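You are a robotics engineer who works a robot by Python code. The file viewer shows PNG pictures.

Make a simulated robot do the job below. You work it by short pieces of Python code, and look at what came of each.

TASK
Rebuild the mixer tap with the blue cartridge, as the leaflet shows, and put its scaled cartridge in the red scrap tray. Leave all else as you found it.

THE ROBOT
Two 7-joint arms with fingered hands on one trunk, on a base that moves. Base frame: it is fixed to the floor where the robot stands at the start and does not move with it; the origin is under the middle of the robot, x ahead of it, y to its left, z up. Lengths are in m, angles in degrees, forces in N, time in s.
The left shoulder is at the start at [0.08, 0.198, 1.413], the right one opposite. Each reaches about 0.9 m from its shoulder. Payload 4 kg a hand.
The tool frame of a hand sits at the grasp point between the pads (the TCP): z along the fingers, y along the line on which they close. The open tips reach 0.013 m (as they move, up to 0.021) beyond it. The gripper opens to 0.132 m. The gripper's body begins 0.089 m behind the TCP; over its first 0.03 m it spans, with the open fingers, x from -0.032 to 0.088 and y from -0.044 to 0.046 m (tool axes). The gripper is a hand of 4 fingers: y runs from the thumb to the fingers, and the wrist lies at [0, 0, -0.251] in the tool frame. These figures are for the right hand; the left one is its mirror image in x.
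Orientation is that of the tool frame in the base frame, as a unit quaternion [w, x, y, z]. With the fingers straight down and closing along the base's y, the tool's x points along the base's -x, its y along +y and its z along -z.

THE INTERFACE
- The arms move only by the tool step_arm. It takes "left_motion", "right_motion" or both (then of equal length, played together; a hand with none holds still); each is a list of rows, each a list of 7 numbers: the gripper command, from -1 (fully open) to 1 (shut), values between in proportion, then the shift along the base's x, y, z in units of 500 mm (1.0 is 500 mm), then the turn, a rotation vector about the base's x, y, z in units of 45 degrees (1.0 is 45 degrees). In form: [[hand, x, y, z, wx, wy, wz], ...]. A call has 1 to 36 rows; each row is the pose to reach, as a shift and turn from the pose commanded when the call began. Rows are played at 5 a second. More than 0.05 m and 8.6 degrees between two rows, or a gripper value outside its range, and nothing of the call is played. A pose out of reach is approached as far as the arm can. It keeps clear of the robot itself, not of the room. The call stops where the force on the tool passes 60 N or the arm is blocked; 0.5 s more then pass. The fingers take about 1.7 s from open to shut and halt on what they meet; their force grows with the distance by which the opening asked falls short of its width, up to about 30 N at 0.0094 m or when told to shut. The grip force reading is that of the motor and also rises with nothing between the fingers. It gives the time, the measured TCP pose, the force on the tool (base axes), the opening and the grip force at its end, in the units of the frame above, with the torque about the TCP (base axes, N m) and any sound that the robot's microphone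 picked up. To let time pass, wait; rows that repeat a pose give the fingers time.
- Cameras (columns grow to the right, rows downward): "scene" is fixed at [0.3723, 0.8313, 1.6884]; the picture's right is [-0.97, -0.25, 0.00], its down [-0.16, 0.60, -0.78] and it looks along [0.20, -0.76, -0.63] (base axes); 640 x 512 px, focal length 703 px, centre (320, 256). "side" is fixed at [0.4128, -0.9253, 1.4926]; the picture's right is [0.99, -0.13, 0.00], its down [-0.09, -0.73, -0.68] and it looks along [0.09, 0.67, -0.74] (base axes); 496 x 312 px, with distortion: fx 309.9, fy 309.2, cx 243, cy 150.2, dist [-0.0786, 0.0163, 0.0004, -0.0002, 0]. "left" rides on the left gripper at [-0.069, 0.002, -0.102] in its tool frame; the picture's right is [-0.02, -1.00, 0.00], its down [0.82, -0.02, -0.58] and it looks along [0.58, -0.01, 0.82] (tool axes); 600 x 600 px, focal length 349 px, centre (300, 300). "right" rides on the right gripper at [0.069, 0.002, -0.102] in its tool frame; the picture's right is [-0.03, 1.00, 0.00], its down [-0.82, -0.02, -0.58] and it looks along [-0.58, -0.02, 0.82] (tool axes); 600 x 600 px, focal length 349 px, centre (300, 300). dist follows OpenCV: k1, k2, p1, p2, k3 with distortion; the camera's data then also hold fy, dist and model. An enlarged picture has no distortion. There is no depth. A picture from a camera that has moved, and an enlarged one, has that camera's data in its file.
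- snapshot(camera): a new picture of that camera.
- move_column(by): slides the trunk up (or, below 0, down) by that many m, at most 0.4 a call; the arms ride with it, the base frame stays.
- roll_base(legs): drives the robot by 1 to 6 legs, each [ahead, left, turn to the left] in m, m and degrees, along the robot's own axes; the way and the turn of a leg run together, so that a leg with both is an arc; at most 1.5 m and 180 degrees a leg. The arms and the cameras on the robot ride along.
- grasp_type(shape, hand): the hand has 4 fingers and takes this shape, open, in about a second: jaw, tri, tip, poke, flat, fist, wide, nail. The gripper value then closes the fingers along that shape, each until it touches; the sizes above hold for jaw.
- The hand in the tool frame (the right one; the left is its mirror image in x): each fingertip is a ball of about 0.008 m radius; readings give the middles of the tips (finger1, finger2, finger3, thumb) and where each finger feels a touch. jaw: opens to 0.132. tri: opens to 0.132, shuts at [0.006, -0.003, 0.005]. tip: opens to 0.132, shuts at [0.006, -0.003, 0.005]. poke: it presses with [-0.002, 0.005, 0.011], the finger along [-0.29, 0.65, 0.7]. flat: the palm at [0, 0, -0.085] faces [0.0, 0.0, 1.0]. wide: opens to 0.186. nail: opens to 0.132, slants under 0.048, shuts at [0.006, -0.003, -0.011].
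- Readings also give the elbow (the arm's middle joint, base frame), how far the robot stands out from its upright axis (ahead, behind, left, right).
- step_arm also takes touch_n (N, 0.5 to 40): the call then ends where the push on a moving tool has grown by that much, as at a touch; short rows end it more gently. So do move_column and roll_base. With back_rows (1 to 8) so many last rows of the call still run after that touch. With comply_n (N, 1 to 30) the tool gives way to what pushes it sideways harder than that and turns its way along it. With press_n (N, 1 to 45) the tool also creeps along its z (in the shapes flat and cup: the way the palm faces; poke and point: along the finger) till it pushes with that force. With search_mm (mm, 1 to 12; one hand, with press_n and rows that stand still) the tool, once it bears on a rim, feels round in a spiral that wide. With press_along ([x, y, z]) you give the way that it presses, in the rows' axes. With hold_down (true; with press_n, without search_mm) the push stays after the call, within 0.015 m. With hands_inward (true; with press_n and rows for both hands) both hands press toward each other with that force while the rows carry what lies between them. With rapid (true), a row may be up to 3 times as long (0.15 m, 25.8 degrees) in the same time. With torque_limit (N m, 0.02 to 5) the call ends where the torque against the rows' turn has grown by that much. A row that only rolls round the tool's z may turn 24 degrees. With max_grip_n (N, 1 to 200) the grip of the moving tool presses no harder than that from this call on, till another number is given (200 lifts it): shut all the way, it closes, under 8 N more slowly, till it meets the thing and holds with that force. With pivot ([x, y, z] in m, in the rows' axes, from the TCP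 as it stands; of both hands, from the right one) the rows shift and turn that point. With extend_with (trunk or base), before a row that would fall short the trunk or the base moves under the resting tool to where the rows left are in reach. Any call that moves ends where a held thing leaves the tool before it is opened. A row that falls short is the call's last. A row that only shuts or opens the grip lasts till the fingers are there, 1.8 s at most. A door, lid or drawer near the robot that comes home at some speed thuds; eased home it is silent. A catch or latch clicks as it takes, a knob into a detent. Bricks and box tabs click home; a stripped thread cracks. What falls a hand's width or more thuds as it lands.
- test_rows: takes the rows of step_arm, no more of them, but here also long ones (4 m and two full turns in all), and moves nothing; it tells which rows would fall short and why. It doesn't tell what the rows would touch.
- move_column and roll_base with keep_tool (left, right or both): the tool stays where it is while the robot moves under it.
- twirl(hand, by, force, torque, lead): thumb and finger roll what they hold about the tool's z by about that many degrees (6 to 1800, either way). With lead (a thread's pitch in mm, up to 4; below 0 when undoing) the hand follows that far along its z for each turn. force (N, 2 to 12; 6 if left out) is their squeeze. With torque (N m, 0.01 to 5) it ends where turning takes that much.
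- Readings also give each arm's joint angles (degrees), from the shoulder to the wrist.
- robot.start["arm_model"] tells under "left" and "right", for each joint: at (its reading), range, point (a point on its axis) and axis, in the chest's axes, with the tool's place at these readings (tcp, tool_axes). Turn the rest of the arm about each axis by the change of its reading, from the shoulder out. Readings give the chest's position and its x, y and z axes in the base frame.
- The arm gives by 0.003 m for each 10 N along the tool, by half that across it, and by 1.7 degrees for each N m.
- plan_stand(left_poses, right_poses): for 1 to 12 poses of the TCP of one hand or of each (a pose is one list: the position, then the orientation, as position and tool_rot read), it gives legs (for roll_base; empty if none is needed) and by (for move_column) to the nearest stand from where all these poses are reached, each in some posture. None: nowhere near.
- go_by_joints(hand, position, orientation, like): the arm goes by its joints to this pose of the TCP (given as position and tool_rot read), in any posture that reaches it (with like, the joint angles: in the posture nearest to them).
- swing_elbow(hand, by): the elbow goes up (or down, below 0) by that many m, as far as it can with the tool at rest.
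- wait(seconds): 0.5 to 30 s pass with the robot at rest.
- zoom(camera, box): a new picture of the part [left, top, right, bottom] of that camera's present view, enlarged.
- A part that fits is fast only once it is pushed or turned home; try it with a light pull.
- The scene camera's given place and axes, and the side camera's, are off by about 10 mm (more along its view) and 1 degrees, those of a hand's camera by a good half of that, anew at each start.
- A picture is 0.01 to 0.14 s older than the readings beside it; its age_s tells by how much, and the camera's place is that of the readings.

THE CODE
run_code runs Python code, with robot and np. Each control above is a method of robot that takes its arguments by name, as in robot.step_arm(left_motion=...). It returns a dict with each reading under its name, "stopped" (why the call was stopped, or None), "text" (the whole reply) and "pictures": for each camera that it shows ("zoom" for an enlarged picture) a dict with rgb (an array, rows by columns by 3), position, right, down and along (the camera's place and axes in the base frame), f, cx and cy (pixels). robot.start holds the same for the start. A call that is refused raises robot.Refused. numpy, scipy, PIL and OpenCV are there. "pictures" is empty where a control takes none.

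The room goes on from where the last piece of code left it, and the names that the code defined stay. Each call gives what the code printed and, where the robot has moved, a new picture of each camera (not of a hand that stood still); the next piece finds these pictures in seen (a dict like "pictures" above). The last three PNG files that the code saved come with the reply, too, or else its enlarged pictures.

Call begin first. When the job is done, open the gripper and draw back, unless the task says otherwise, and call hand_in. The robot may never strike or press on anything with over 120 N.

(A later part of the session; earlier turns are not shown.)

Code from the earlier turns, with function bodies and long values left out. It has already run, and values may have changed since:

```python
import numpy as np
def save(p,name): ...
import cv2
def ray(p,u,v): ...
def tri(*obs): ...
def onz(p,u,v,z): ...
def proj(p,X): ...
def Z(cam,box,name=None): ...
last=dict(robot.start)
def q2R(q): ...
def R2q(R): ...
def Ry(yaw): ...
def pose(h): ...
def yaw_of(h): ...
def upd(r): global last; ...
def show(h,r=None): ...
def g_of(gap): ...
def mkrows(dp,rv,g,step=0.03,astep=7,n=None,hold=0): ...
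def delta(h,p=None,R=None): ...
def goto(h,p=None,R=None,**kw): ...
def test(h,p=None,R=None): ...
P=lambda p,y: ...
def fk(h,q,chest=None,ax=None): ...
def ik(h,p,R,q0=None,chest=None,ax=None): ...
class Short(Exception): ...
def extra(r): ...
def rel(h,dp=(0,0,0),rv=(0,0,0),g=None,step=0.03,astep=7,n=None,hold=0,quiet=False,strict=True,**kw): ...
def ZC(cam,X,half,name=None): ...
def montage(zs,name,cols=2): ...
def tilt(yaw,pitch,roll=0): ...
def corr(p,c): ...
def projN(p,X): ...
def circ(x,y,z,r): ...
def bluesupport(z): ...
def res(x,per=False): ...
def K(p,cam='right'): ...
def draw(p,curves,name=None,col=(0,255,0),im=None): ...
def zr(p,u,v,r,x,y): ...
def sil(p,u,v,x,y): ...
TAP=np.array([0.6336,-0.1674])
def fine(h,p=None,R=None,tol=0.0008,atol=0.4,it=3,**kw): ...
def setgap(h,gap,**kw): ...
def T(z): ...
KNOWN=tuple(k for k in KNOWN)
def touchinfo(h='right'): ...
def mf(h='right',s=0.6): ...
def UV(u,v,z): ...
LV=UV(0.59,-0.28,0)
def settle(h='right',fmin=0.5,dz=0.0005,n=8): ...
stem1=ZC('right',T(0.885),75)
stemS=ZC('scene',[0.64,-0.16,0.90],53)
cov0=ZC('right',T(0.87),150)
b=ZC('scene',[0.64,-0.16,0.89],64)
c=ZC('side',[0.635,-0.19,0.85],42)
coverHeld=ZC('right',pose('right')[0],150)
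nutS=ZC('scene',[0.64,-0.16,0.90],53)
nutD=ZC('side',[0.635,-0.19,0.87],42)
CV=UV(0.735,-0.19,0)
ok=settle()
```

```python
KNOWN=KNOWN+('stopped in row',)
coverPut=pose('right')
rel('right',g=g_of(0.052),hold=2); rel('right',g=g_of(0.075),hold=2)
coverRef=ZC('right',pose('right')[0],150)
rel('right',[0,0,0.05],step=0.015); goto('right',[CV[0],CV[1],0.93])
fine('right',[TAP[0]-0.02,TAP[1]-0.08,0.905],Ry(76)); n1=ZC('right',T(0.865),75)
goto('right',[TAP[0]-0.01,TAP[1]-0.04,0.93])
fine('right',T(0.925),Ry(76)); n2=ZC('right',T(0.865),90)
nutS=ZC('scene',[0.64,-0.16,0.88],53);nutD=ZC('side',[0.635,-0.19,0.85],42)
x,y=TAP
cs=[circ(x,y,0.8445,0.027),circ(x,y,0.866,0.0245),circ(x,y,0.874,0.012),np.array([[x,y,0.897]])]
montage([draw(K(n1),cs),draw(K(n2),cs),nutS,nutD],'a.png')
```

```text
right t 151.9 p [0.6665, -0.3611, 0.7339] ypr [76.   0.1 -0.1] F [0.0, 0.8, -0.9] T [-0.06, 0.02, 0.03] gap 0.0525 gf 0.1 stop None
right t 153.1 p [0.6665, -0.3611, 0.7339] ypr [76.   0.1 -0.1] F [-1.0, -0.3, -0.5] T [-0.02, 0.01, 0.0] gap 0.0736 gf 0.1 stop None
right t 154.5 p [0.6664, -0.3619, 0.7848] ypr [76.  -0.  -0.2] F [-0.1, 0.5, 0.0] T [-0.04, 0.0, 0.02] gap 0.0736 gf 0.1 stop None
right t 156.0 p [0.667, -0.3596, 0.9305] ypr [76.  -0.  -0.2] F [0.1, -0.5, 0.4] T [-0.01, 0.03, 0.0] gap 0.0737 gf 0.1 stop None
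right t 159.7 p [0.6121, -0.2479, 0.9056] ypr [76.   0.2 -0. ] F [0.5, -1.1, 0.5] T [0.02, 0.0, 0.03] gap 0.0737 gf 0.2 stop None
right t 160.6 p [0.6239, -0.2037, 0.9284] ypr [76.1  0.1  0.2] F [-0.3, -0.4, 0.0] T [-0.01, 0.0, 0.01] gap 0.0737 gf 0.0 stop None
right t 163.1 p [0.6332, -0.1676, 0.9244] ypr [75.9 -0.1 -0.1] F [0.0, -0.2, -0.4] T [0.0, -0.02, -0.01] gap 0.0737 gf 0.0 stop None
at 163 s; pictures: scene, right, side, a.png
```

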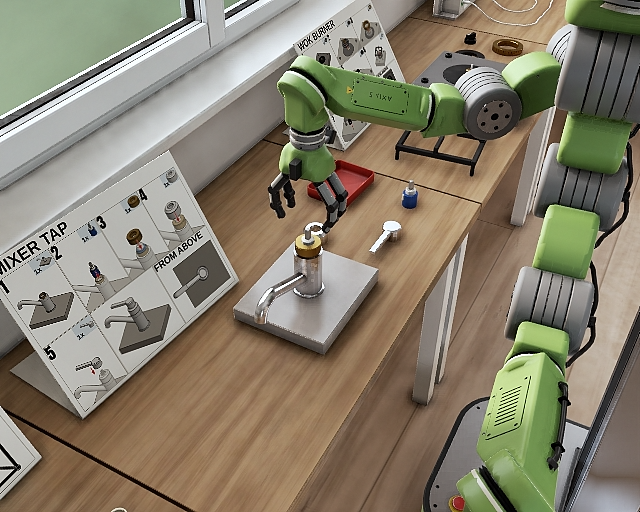

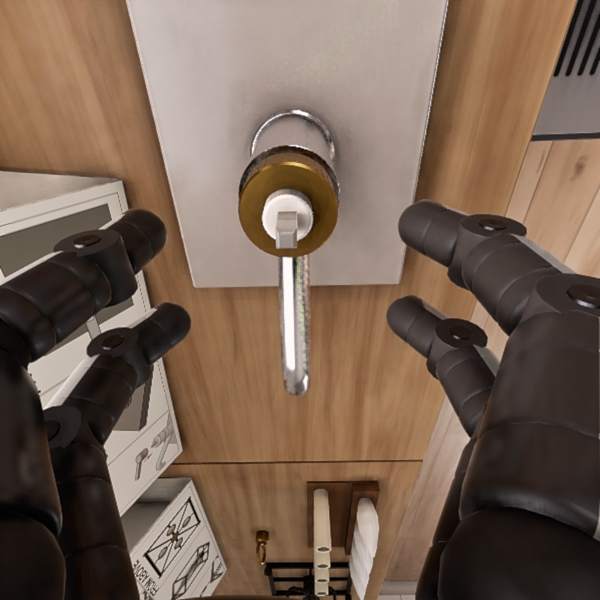

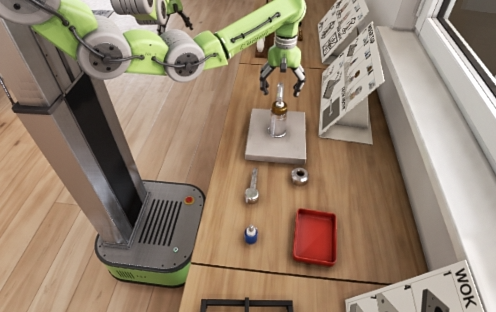

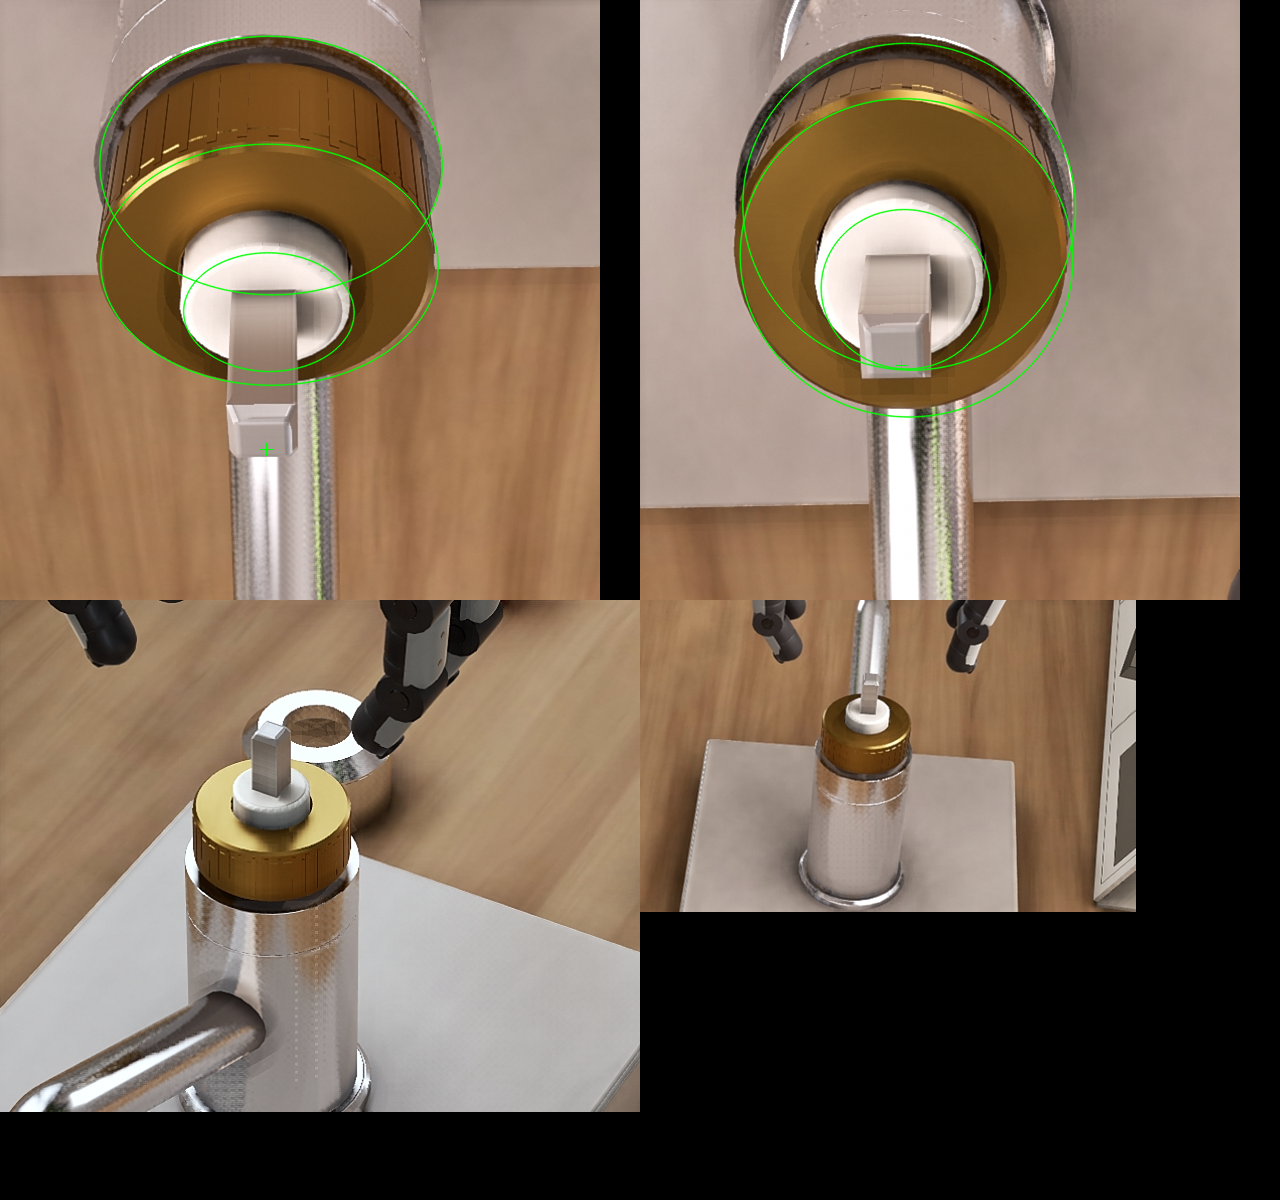

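```python
TAP=np.array([0.6338,-0.1678])
def turn_to(yaw,h='right'):
    cur=yaw_of(h)[0];d=yaw-cur
    return d
def plate_ref(): return Z('scene',[225,235,385,363])
def plate_shift(ref):
    z=plate_ref();out=[]
    for (u,v) in ((38,310),(400,455),(608,130)):
        a=cv2.cvtColor(ref['rgb'],cv2.COLOR_RGB2GRAY).astype(np.float32);b=cv2.cvtColor(z['rgb'],cv2.COLOR_RGB2GRAY).astype(np.float32)
        t=a[v-22:v+22,u-22:u+22];u0=max(u-36,0);v0=v-36
        m=cv2.matchTemplate(b[v0:v+36,u0:u+36],t,cv2.TM_CCOEFF_NORMED);j,i=np.unravel_index(m.argmax(),m.shape)
        out.append((int(u0+i-(u-22)),int(v0+j-(v-22)),round(float(m.max()),2)))
    return out
PREF=plate_ref();save(PREF,'b.png')
rel('right',rv=[0,0,-136],astep=15)
fine('right',T(0.862),Ry(-60),step=0.015)
rel('right',g=1,hold=3,max_grip_n=28);print(last['right_touch'],mf(),last['right_joint angles'])
nutP0=pose('right')
a=ZC('right',T(0.862),120)
r=rel('right',rv=[0,0,20],astep=2,torque_limit=1.0,hold=1);print(mf(),plate_shift(PREF))
b=ZC('right',T(0.862),120);montage([a,b],'a.png')
```

```text
right t 165.6 p [0.6346, -0.1669, 0.9255] ypr [-59.8  -0.1   0.1] F [0.4, 0.9, 0.3] T [-0.01, -0.01, -0.05] gap 0.0737 gf 0.1 stop None
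right t 168.0 p [0.6343, -0.1674, 0.862] ypr [-60.4  -0.2  -0. ] F [1.0, -0.4, -0.3] T [0.01, 0.02, 0.0] gap 0.0737 gf 0.1 stop None
right t 170.7 p [0.635, -0.1677, 0.8617] ypr [-60.4  -0.1  -0.2] F [0.5, 0.2, 0.5] T [0.0, 0.01, -0.09] gap 0.0314 gf 27.7 stop None
[[0.0148, 0.019, 0.0042], [-0.0147, 0.0184, 0.004], [-0.0147, -0.0191, 0.0046], [0.0157, -0.0175, 0.0048]] [ 0.57  0.41 -0.28] [-35.9, 39.2, 1.0, 58.9, 137.3, 123.0, 129.7]
right t 174.0 p [0.6349, -0.1679, 0.8621] ypr [-40.3   0.2  -0.2] F [3.1, 2.4, -0.9] T [-0.02, -0.02, -0.04] gap 0.0315 gf 27.9 stop None
[ 1.7   2.7  -0.25] [(0, 0, 0.99), (0, 0, 1.0), (0, 0, 1.0)]
at 175 s; pictures: scene, right, side, b.png, a.png
```

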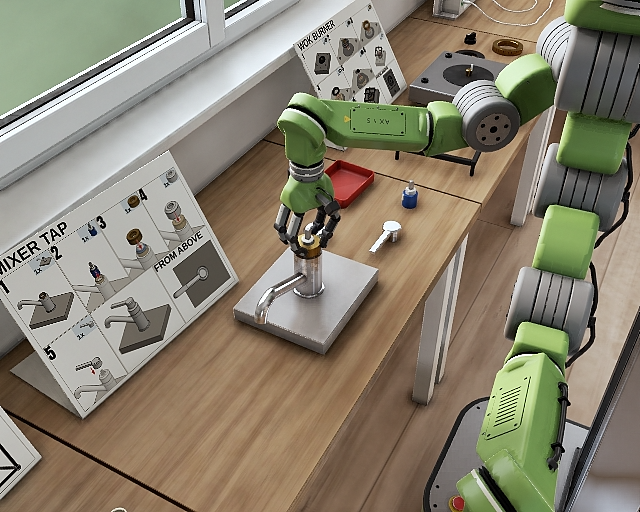

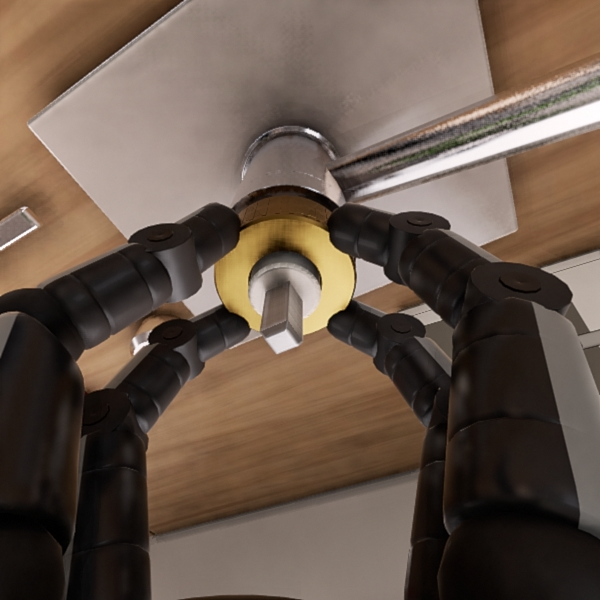

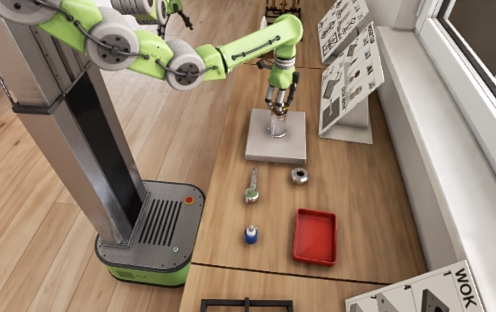

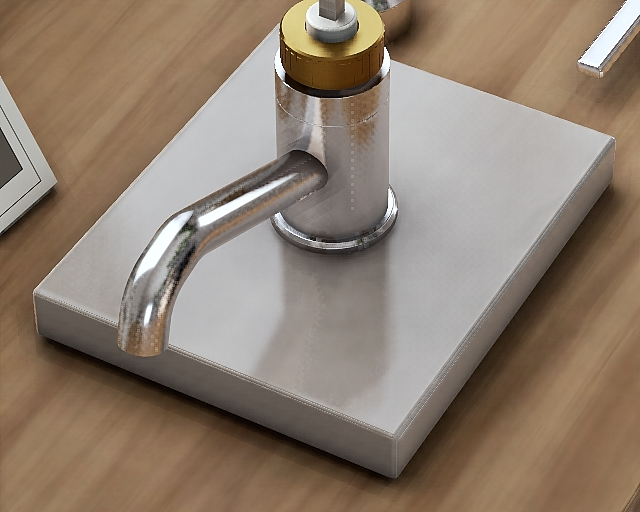

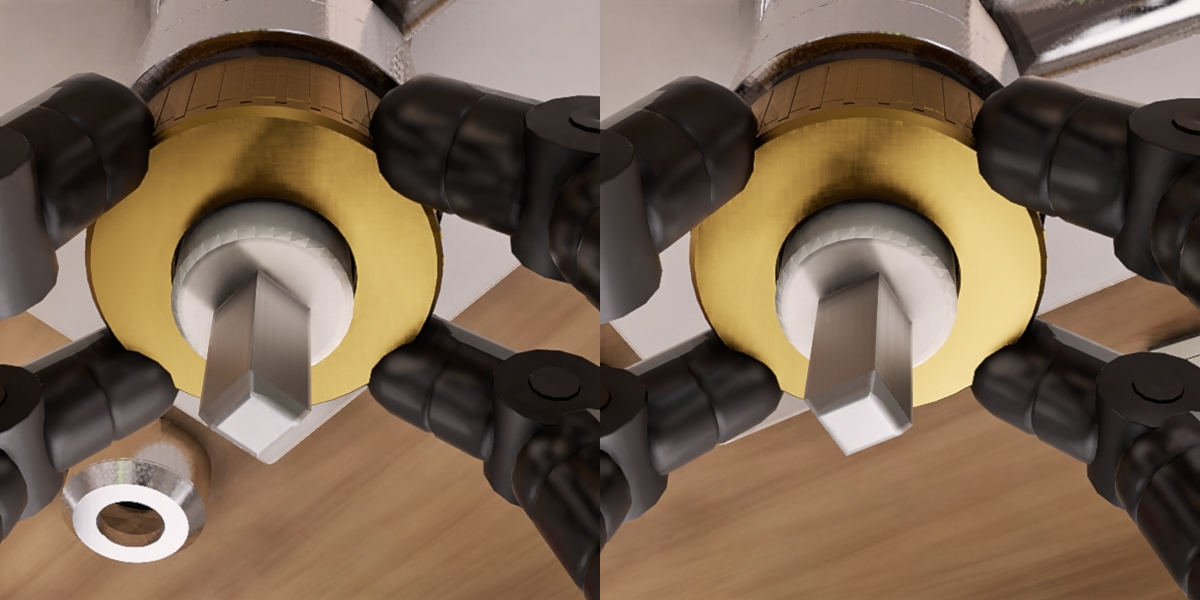

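```python
total=20;log=[]
def unscrew(nsteps,d=40,pitch=0.002,pull=-1.5):
    global total
    f=mf()
    for i in range(nsteps):
        dz=pitch*d/360+np.clip((f[2]-pull)*0.00025,-0.0008,0.0008)
        dxy=np.clip(f[:2]*0.00012,-0.0006,0.0006)
        r=rel('right',[dxy[0],dxy[1],dz],rv=[0,0,d],astep=8,torque_limit=0.8,quiet=True)
        total+=d;f=mf()
        log.append((total,last['right_position'][2],f[2]))
        print(total,last['right_position'],f,last['right_wrist_torque'],last['right_finger_gap'],last['right_joint angles'][6],r['stopped'])
        if r['stopped'] or 'heard' in r['text']: break
unscrew(6)
print(plate_shift(PREF))
a=ZC('right',T(0.862),120);b=ZC('scene',[0.64,-0.16,0.88],53);c=ZC('side',[0.635,-0.19,0.85],42);montage([a,b,c],'a.png',3)
```

```text
60 [0.633, -0.1689, 0.8637] [1.87 2.52 0.16] [0.02, -0.03, -0.04] 0.0315 69.3 None
100 [0.6331, -0.1689, 0.864] [-1.91  1.89 -0.9 ] [0.02, -0.05, -0.03] 0.0315 29.8 None
140 [0.6331, -0.1688, 0.8642] [-1.74  2.16 -0.94] [0.0, -0.01, -0.05] 0.0315 -9.9 None
180 [0.6333, -0.1683, 0.8634] [-1.01 -1.39 -0.76] [0.03, -0.02, -0.01] 0.0315 -49.0 None
220 [0.6332, -0.1684, 0.8637] [ 2.54 -1.1  -1.2 ] [0.06, -0.09, -0.04] 0.0316 -88.7 None
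260 [0.6333, -0.1686, 0.8639] [ 1.84  2.22 -1.49] [0.08, -0.02, -0.03] 0.0316 -128.7 None
[(0, 0, 1.0), (0, 0, 0.99), (0, 0, 1.0)]
at 188 s; pictures: scene, right, side, a.png
```

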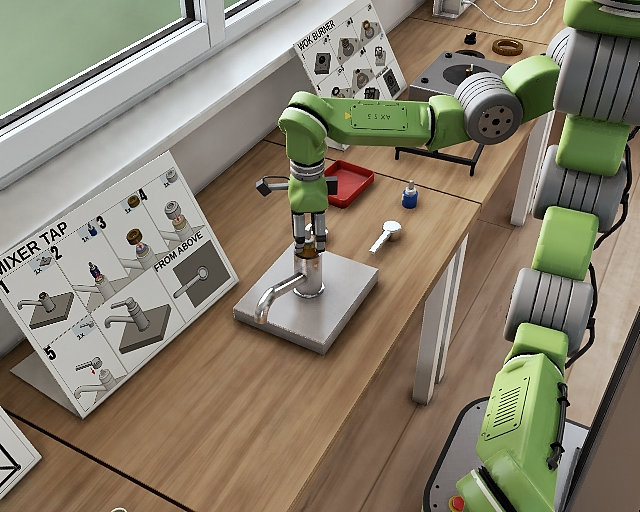

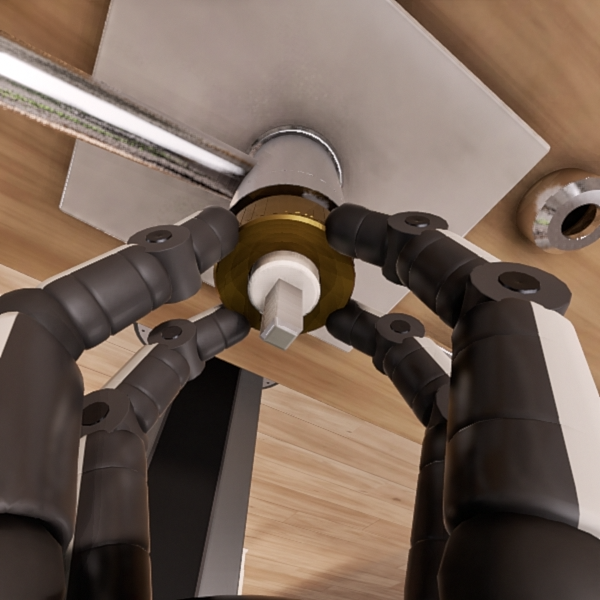

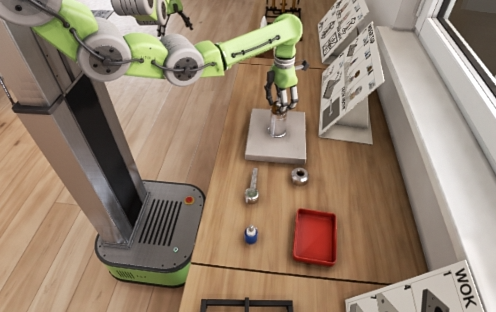

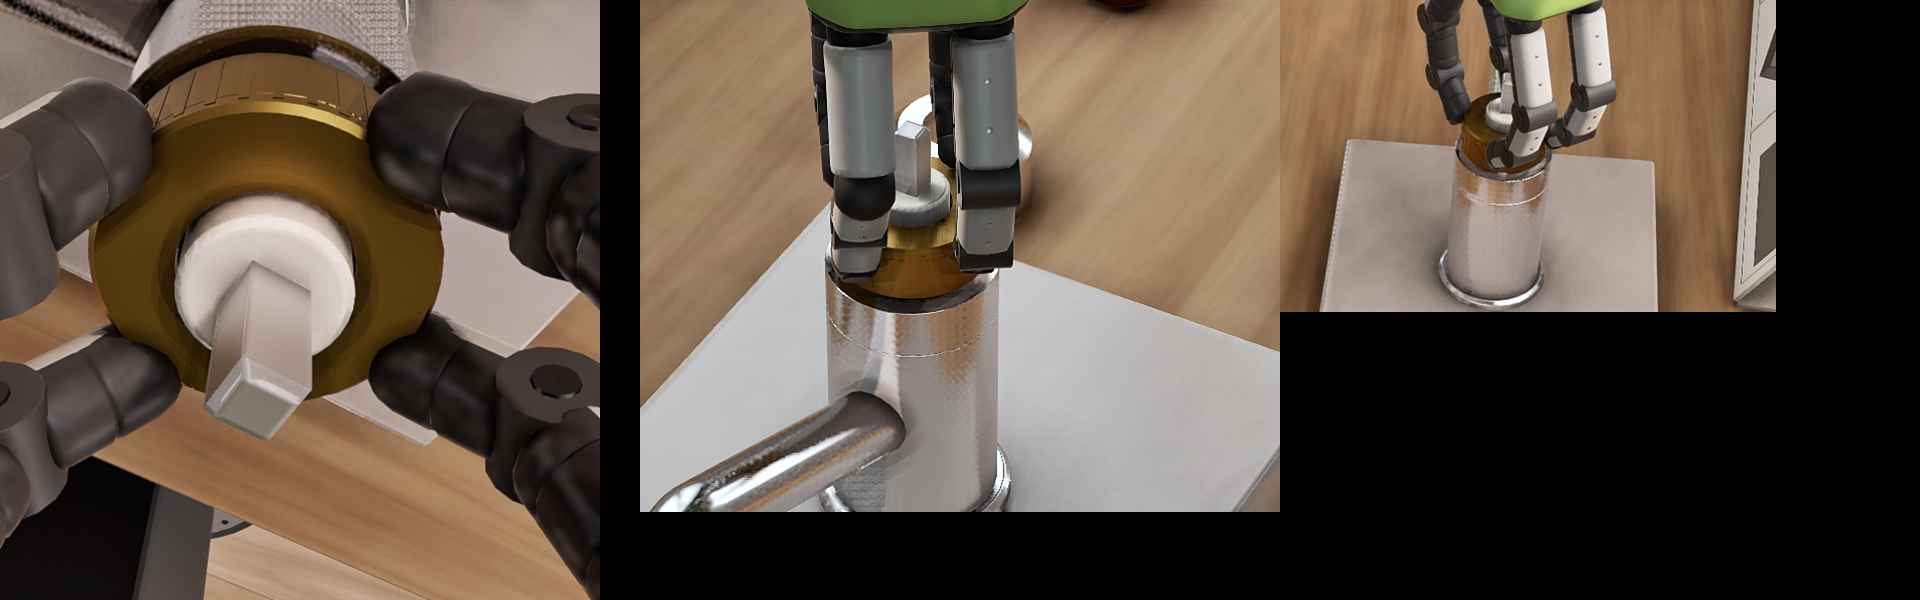

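```python
def regrip(d,z,gapopen=0.06,force=20):
    rel('right',g=g_of(gapopen),hold=2,quiet=True)
    rel('right',rv=[0,0,d],astep=18,quiet=True)
    y=yaw_of('right')[0]
    fine('right',T(z),Ry(y))
    rel('right',g=1,hold=3,max_grip_n=force);print(last.get('right_touch'),last['right_joint angles'][6])
TAP=np.array([0.6336,-0.1682])
regrip(-280,0.8635)
unscrew(7)
print(plate_shift(PREF))
a=ZC('right',T(0.862),120);b=ZC('scene',[0.64,-0.16,0.88],53);c=ZC('side',[0.635,-0.19,0.85],42);montage([a,b,c],'a.png',3)
```

```text
right t 195.9 p [0.6345, -0.1682, 0.8644] ypr [-80.3  -0.1  -0.1] F [0.1, 0.4, 0.0] T [0.0, -0.01, 0.0] gap 0.0605 gf 0.1 stop None
right t 198.3 p [0.6342, -0.1685, 0.8643] ypr [-80.3  -0.    0.2] F [-1.5, -1.6, -0.2] T [-0.03, 0.07, 0.03] gap 0.0322 gf 19.6 stop None
[[0.0154, 0.0185, 0.0058], [-0.0142, 0.0183, 0.0053], [-0.0152, -0.0195, 0.0063], [0.0158, -0.0187, 0.0044]] 148.8
300 [0.6346, -0.1686, 0.8648] [ 2.98 -0.1  -0.56] [-0.01, -0.01, -0.07] 0.0316 108.7 None
340 [0.6343, -0.1692, 0.8655] [ 2.04  1.72 -0.64] [-0.02, 0.0, -0.05] 0.0315 69.0 None
380 [0.6348, -0.1681, 0.8655] [-0.76 -1.34 -1.89] [0.01, 0.05, 0.02] 0.0314 29.5 None
420 [0.6349, -0.1651, 0.8688] [-3.13  0.27  3.76] [-0.08, 0.08, -0.03] 0.0298 -9.8 None
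460 [0.633, -0.1667, 0.8705] [-4.2   1.28  1.87] [-0.02, 0.01, -0.05] 0.03 -50.0 None
500 [0.6314, -0.1671, 0.8702] [-3.68 -0.73  0.46] [-0.01, -0.03, -0.05] 0.03 -89.3 None
540 [0.6334, -0.1688, 0.8707] [-3.68 -0.69 -1.31] [0.05, 0.0, -0.03] 0.03 -128.5 None
[(0, 0, 0.97), (0, 0, 1.0), (0, 0, 0.99)]
at 214 s; pictures: scene, right, side, a.png
```

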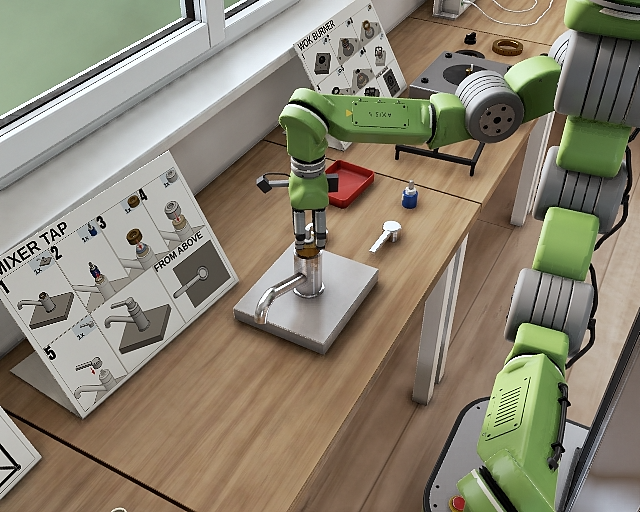

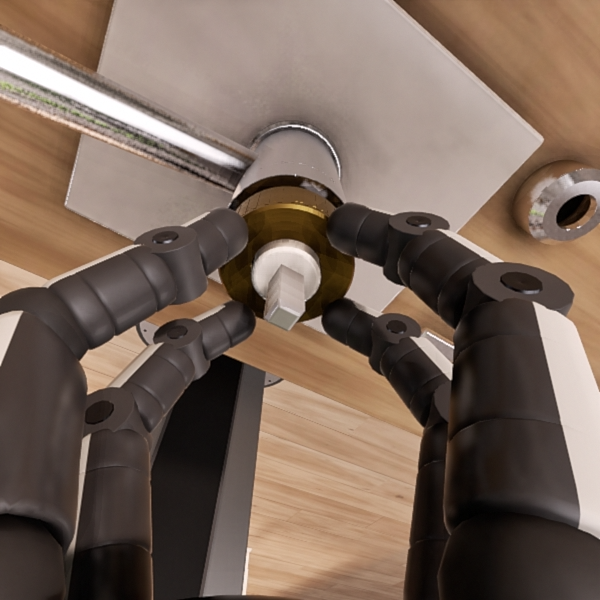

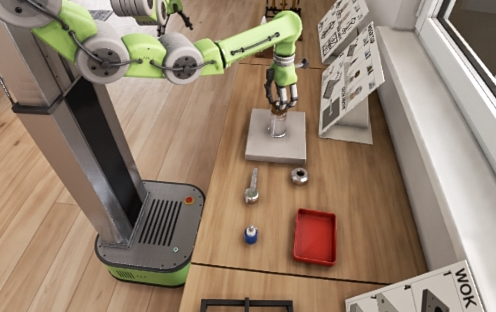

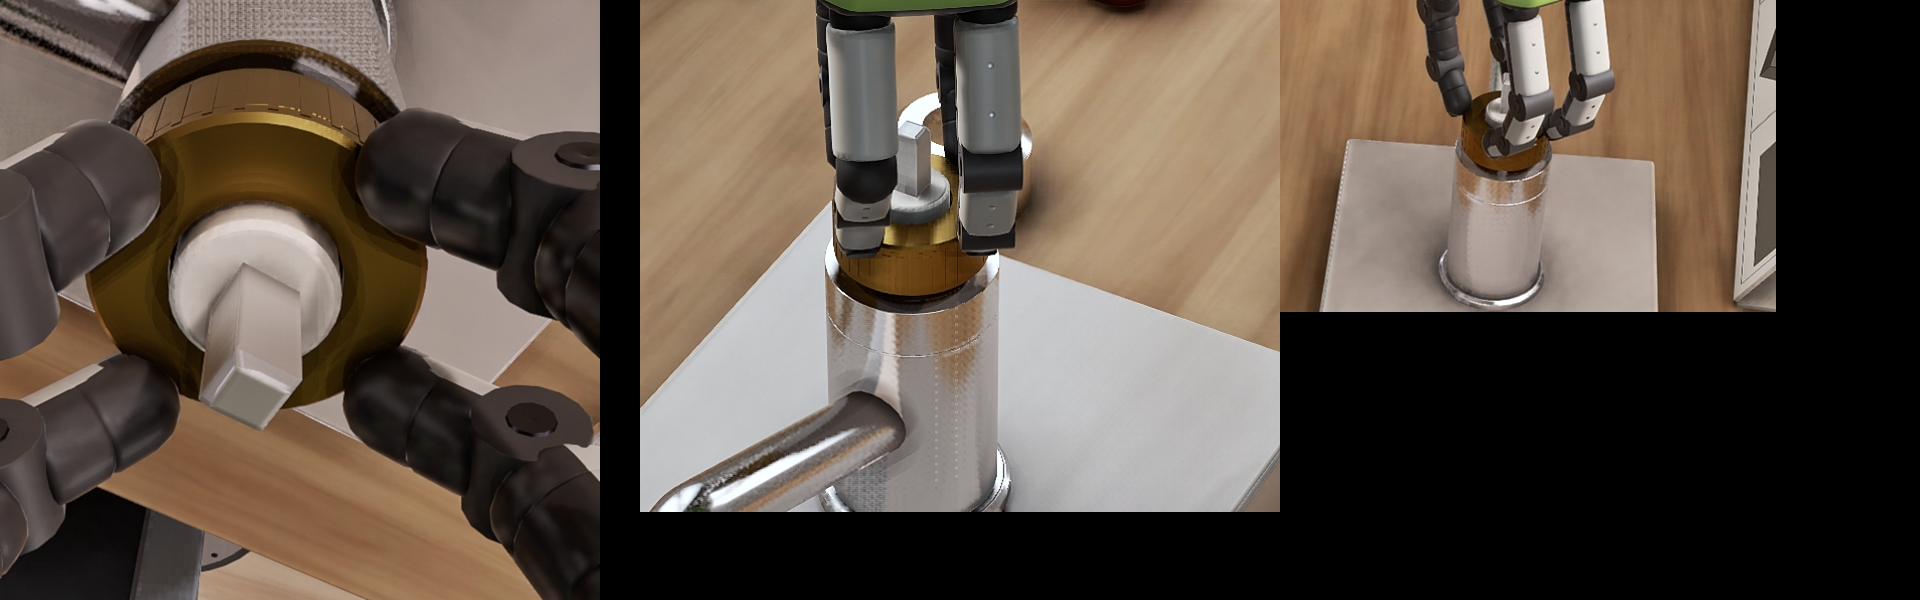

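```python
print(last.get('right_touch'),last['right_fingertips'])
rel('right',g=g_of(0.06),hold=2,quiet=True)
rel('right',rv=[0,0,-140],astep=18,quiet=True)
fine('right',T(0.90),Ry(60))
b=ZC('scene',[0.64,-0.16,0.88],53);c=ZC('side',[0.635,-0.19,0.85],42)
def crop(z,box,s=3):
    im=z['rgb'][box[1]:box[3],box[0]:box[2]];return cv2.resize(im,None,fx=s,fy=s,interpolation=cv2.INTER_CUBIC)
montage([crop(nutS,[170,110,380,330]),crop(b,[170,110,380,330]),crop(nutD,[165,65,290,195],5),crop(c,[165,65,290,195],5)],'a.png')
```

```text
[[0.0135, 0.0206, 0.0121], [-0.0139, 0.0191, 0.0116], [-0.0141, -0.0191, 0.0129], [0.0161, -0.0179, 0.0101]] [[0.018, 0.0229, 0.0036], [-0.0172, 0.0202, 0.0041], [-0.0184, -0.0198, 0.0056], [0.0187, -0.0189, 0.003]]
right t 220.3 p [0.6336, -0.1675, 0.9004] ypr [60.   0.1  0.1] F [-0.1, -0.7, 0.0] T [0.0, -0.01, -0.02] gap 0.0602 gf 0.1 stop None
at 220 s; pictures: scene, right, side, a.png
```

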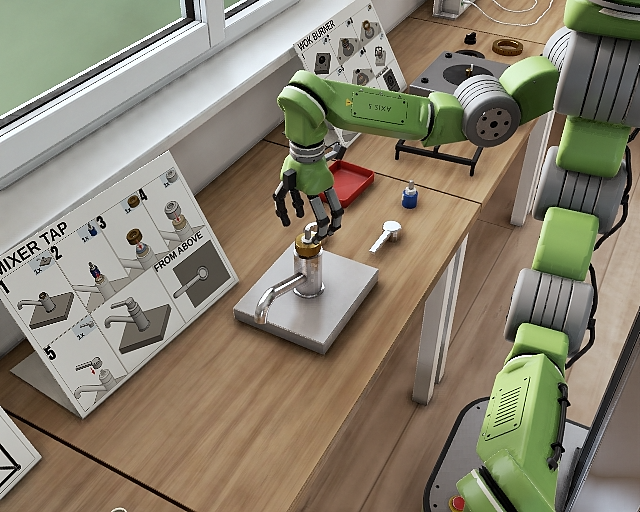

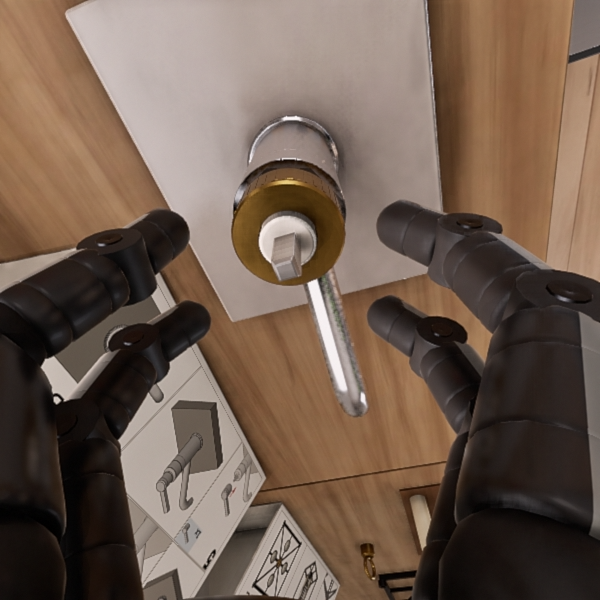

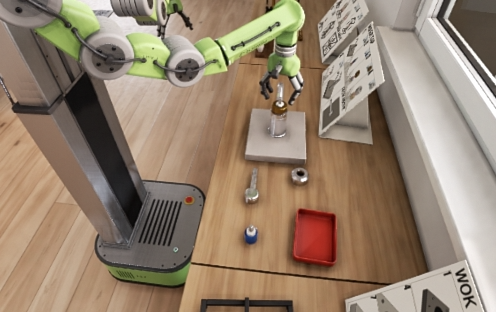

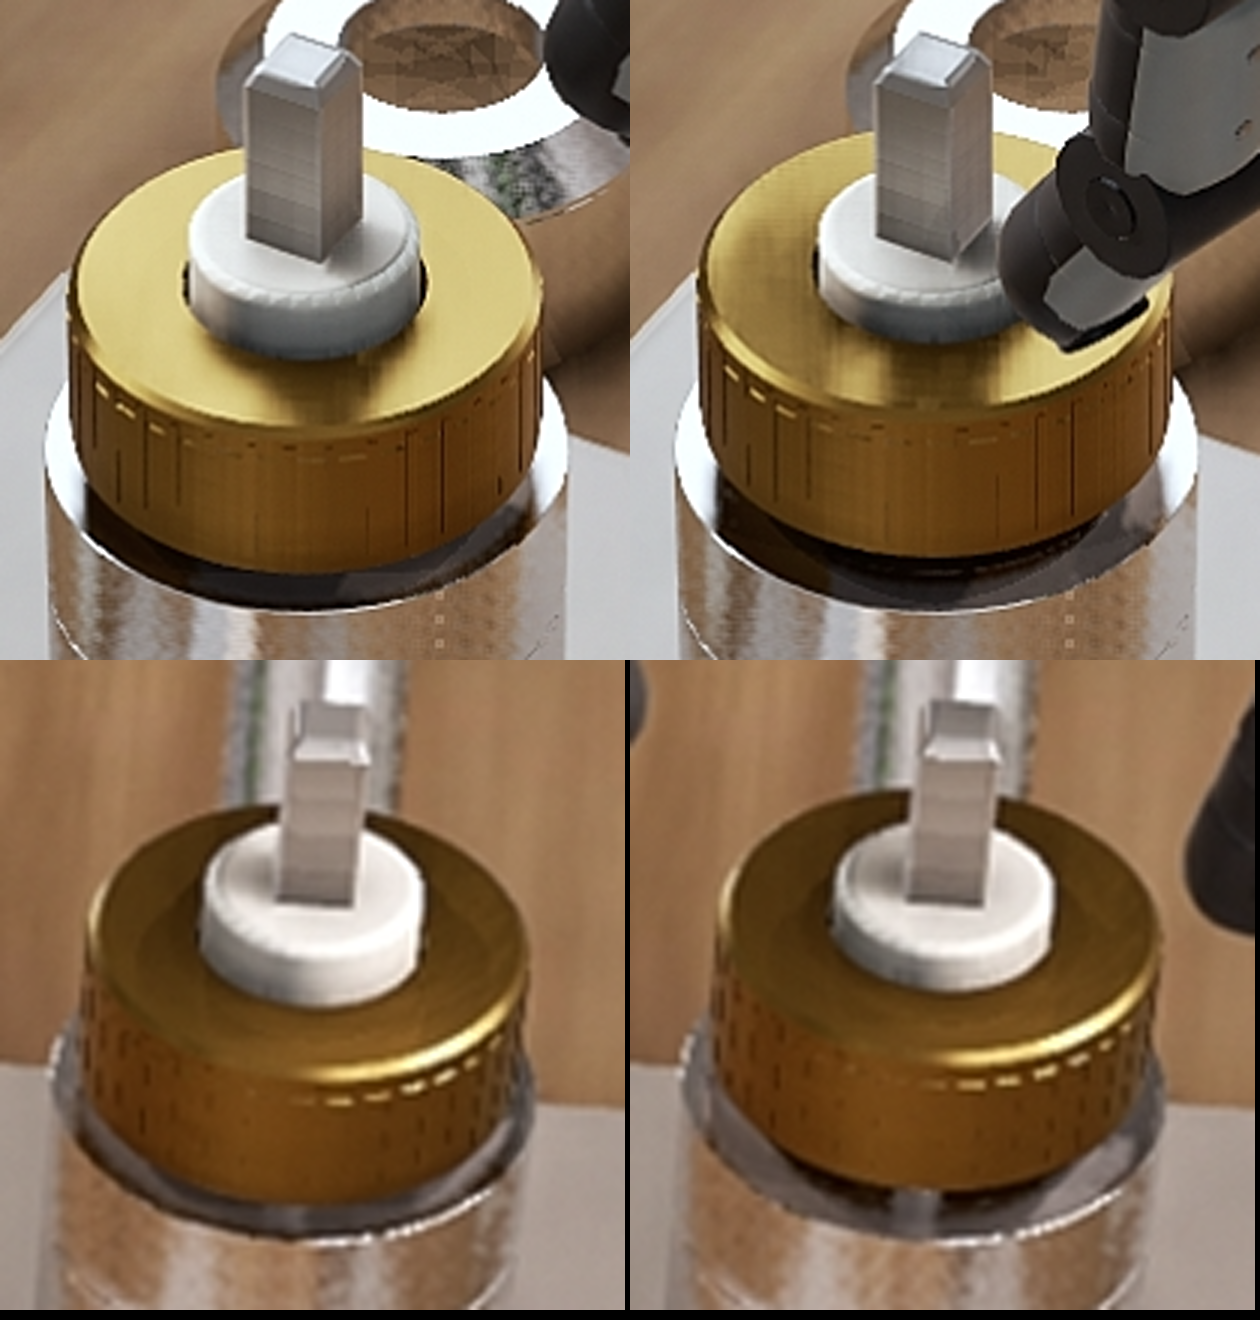

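```python
def unscrew(nsteps,d=40,pitch=0.0015):
    global total
    f=mf()
    for i in range(nsteps):
        dz=pitch*d/360+np.clip((f[2]+0.5)*0.0001,-0.0003,0.0003)
        dxy=np.clip(f[:2]*0.00006,-0.0003,0.0003)
        r=rel('right',[dxy[0],dxy[1],dz],rv=[0,0,d],astep=8,torque_limit=0.8,quiet=True)
        total+=d;f=mf();t=np.array(last.get('right_touch') or [[0,0,0]],dtype=object)
        print(total,last['right_position'],f,last['right_wrist_torque'][2],last['right_finger_gap'],last['right_joint angles'][6],[a[2] if a is not None else None for a in t],r['stopped'])
        if r['stopped'] or 'heard' in r['text']: break
def testpull(dz=0.002):
    f0=mf();z0=last['right_position'][2]
    rel('right',[0,0,dz],n=2,hold=1,quiet=True);f=mf();print('pull',f0,f,z0,last['right_position'][2]);return f
rel('right',rv=[0,0,-140],astep=18,quiet=True)
fine('right',T(0.8615),Ry(-80),step=0.015)
rel('right',g=1,hold=3,max_grip_n=18);print(last.get('right_touch'))
unscrew(7)
f=testpull()
a=ZC('right',T(0.862),120);b=ZC('scene',[0.64,-0.16,0.88],53);c=ZC('side',[0.635,-0.19,0.85],42);montage([a,b,c],'a.png',3)
```

```text
right t 225.2 p [0.6338, -0.1662, 0.8604] ypr [-79.9  -0.1  -0.1] F [0.2, -1.0, -0.4] T [-0.02, -0.02, 0.02] gap 0.0602 gf 0.0 stop None
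right t 227.8 p [0.6333, -0.1672, 0.8601] ypr [-79.9   0.6   0.1] F [-0.6, 0.4, 0.6] T [-0.06, 0.01, 0.03] gap 0.031 gf 12.2 stop None
[[0.015, 0.0185, 0.0041], [-0.0158, 0.02, 0.0043], [-0.0145, -0.019, 0.0046], [0.0153, -0.0178, 0.0047]]
580 [0.6335, -0.1672, 0.8603] [-3.3  -2.14 -0.42] -0.06 0.0298 108.4 [0.0042, 0.0054, 0.0052, 0.0046] None
620 [0.6339, -0.1684, 0.8608] [-2.01 -1.76 -0.31] -0.05 0.0294 68.8 [0.0044, 0.0049, 0.0058, 0.0052] None
660 [0.6323, -0.1684, 0.8614] [-2.1  -4.28 -0.02] -0.07 0.0294 29.4 [0.0037, 0.0057, 0.0049, 0.0049] None
700 [0.6337, -0.1686, 0.861] [ 1.09 -3.76 -0.03] -0.05 0.0292 -10.3 [0.0036, 0.0058, 0.0054, 0.0048] None
740 [0.6338, -0.1686, 0.8619] [ 1.48 -3.64 -0.66] -0.03 0.0292 -50.1 [0.0043, 0.0052, 0.005, 0.0045] None
780 [0.6341, -0.1686, 0.8614] [ 3.55 -1.89 -1.16] -0.05 0.0293 -89.0 [0.0037, 0.0042, 0.0053, 0.0047] None
820 [0.6352, -0.166, 0.8621] [ 4.16  0.53 -1.28] -0.03 0.0294 -128.5 [0.0037, 0.0047, 0.0053, 0.0053] None
pull [ 4.18  0.63 -1.05] [ 3.62 -0.1  -4.4 ] 0.8621 0.8623
at 246 s; pictures: scene, right, side, a.png
```

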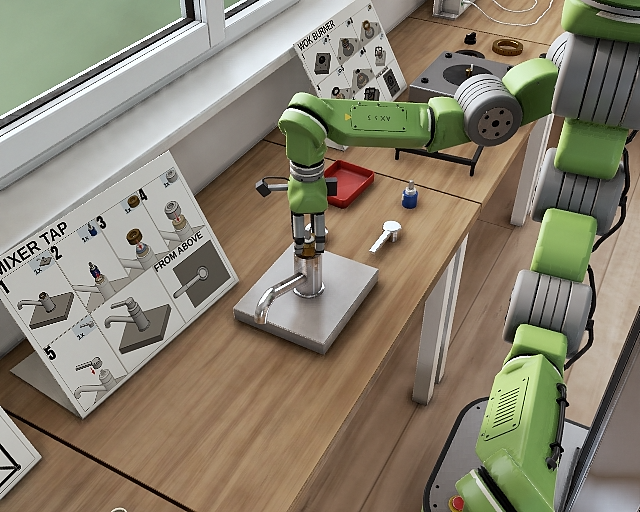

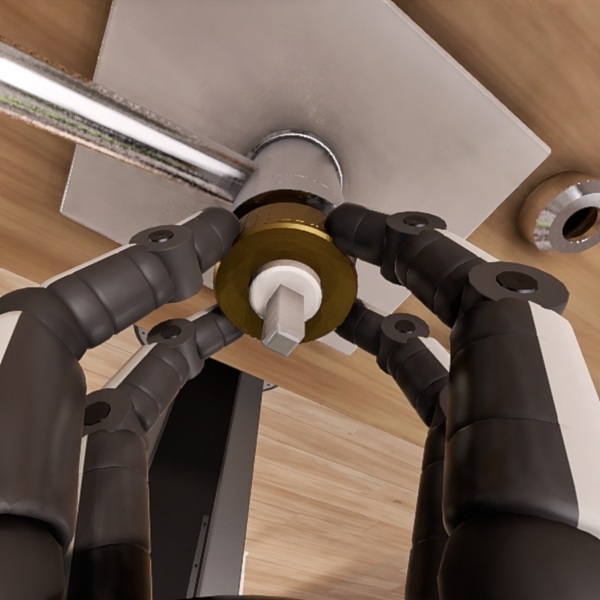

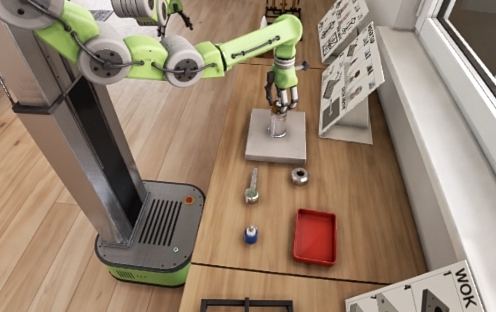

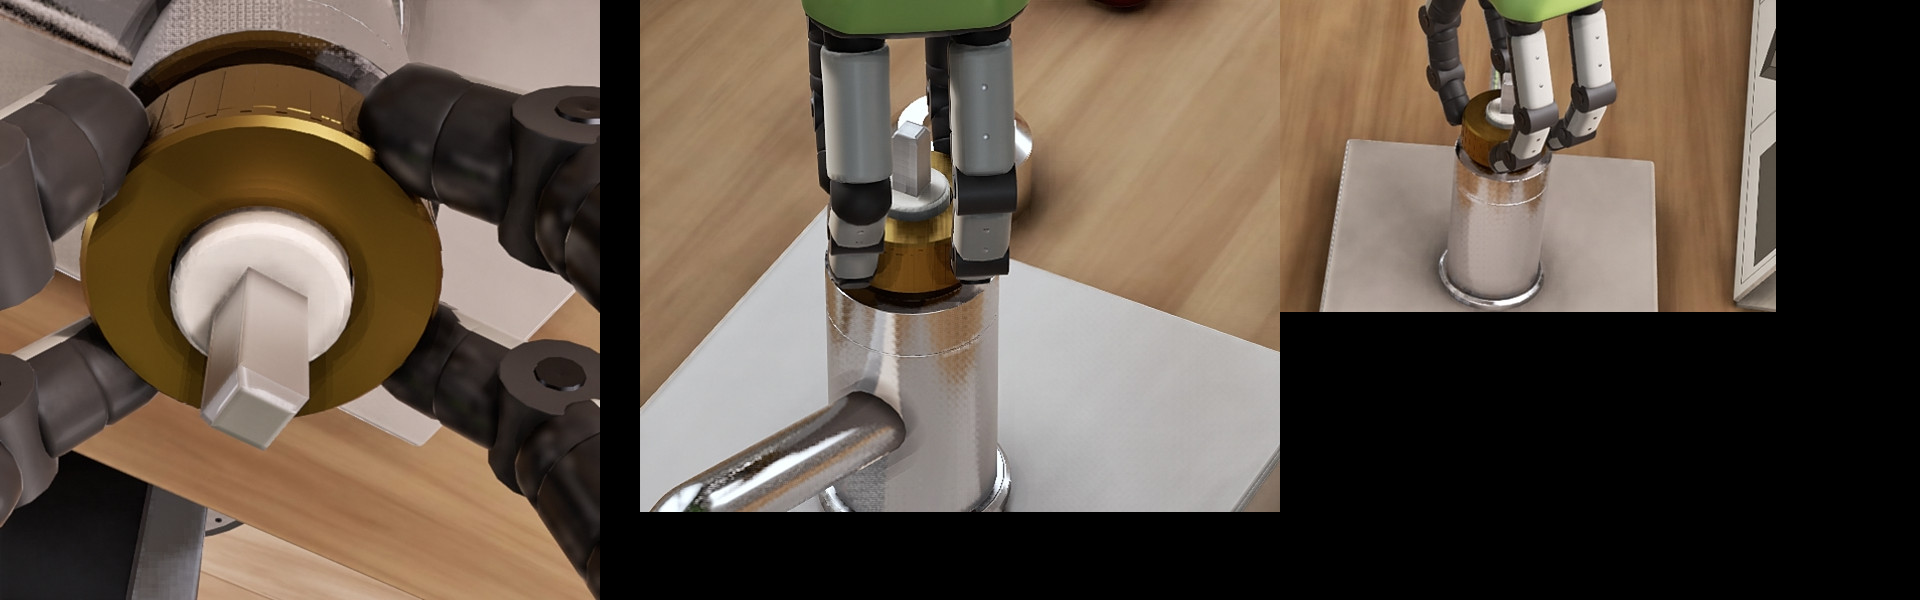

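```python
rel('right',[0,0,-0.002],quiet=True)
regrip(-280,0.863,force=18)
unscrew(7)
f=testpull()
a=ZC('right',T(0.862),120);b=ZC('scene',[0.64,-0.16,0.88],53);c=ZC('side',[0.635,-0.19,0.85],42);montage([a,b,c],'a.png',3)
```

```text
right t 254.1 p [0.6338, -0.1679, 0.8623] ypr [-80.   0.   0.] F [-0.6, -0.3, 0.0] T [-0.03, 0.01, 0.01] gap 0.0599 gf 0.1 stop None
right t 256.6 p [0.6347, -0.1672, 0.8608] ypr [-80.   0.   0.] F [-0.8, -0.4, -1.8] T [-0.02, -0.02, 0.02] gap 0.0314 gf 18.4 stop None
[[0.0151, 0.0196, 0.0054], [-0.0146, 0.019, 0.0036], [-0.015, -0.0194, 0.0053], [0.0163, -0.0193, 0.005]] 148.0
860 [0.6349, -0.1673, 0.8611] [-1.28 -1.56 -2.22] -0.01 0.0314 108.6 [0.0055, 0.0039, 0.0057, 0.0033] None
900 [0.635, -0.1674, 0.8612] [-1.66 -1.6  -2.38] -0.06 0.0313 68.7 [0.0044, 0.0036, 0.0049, 0.0035] None
940 [0.6322, -0.1676, 0.8624] [ 2.78 -0.57 -2.43] -0.02 0.0313 29.2 [0.0054, 0.0043, 0.0049, 0.0023] None
980 [0.6322, -0.1675, 0.8625] [ 2.27 -0.94 -2.4 ] 0.01 0.0313 -10.3 [0.0042, 0.0041, 0.005, 0.0034] None
1020 [0.6323, -0.1677, 0.8626] [ 1.56  1.88 -0.11] 0.01 0.0315 -50.5 [0.0043, 0.0037, 0.0052, 0.0038] None
1060 [0.6324, -0.1676, 0.8627] [1.11 1.95 0.31] 0.0 0.0315 -89.6 [0.0036, 0.004, 0.0045, 0.0036] None
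1100 [0.6339, -0.1689, 0.8631] [-1.29  1.98 -0.22] 0.0 0.0316 -128.5 [0.0036, 0.0039, 0.0051, 0.0034] None
pull [-1.55  2.16 -0.44] [-1.05 -0.06 -1.12] 0.8631 0.866
at 274 s; pictures: scene, right, side, a.png
```

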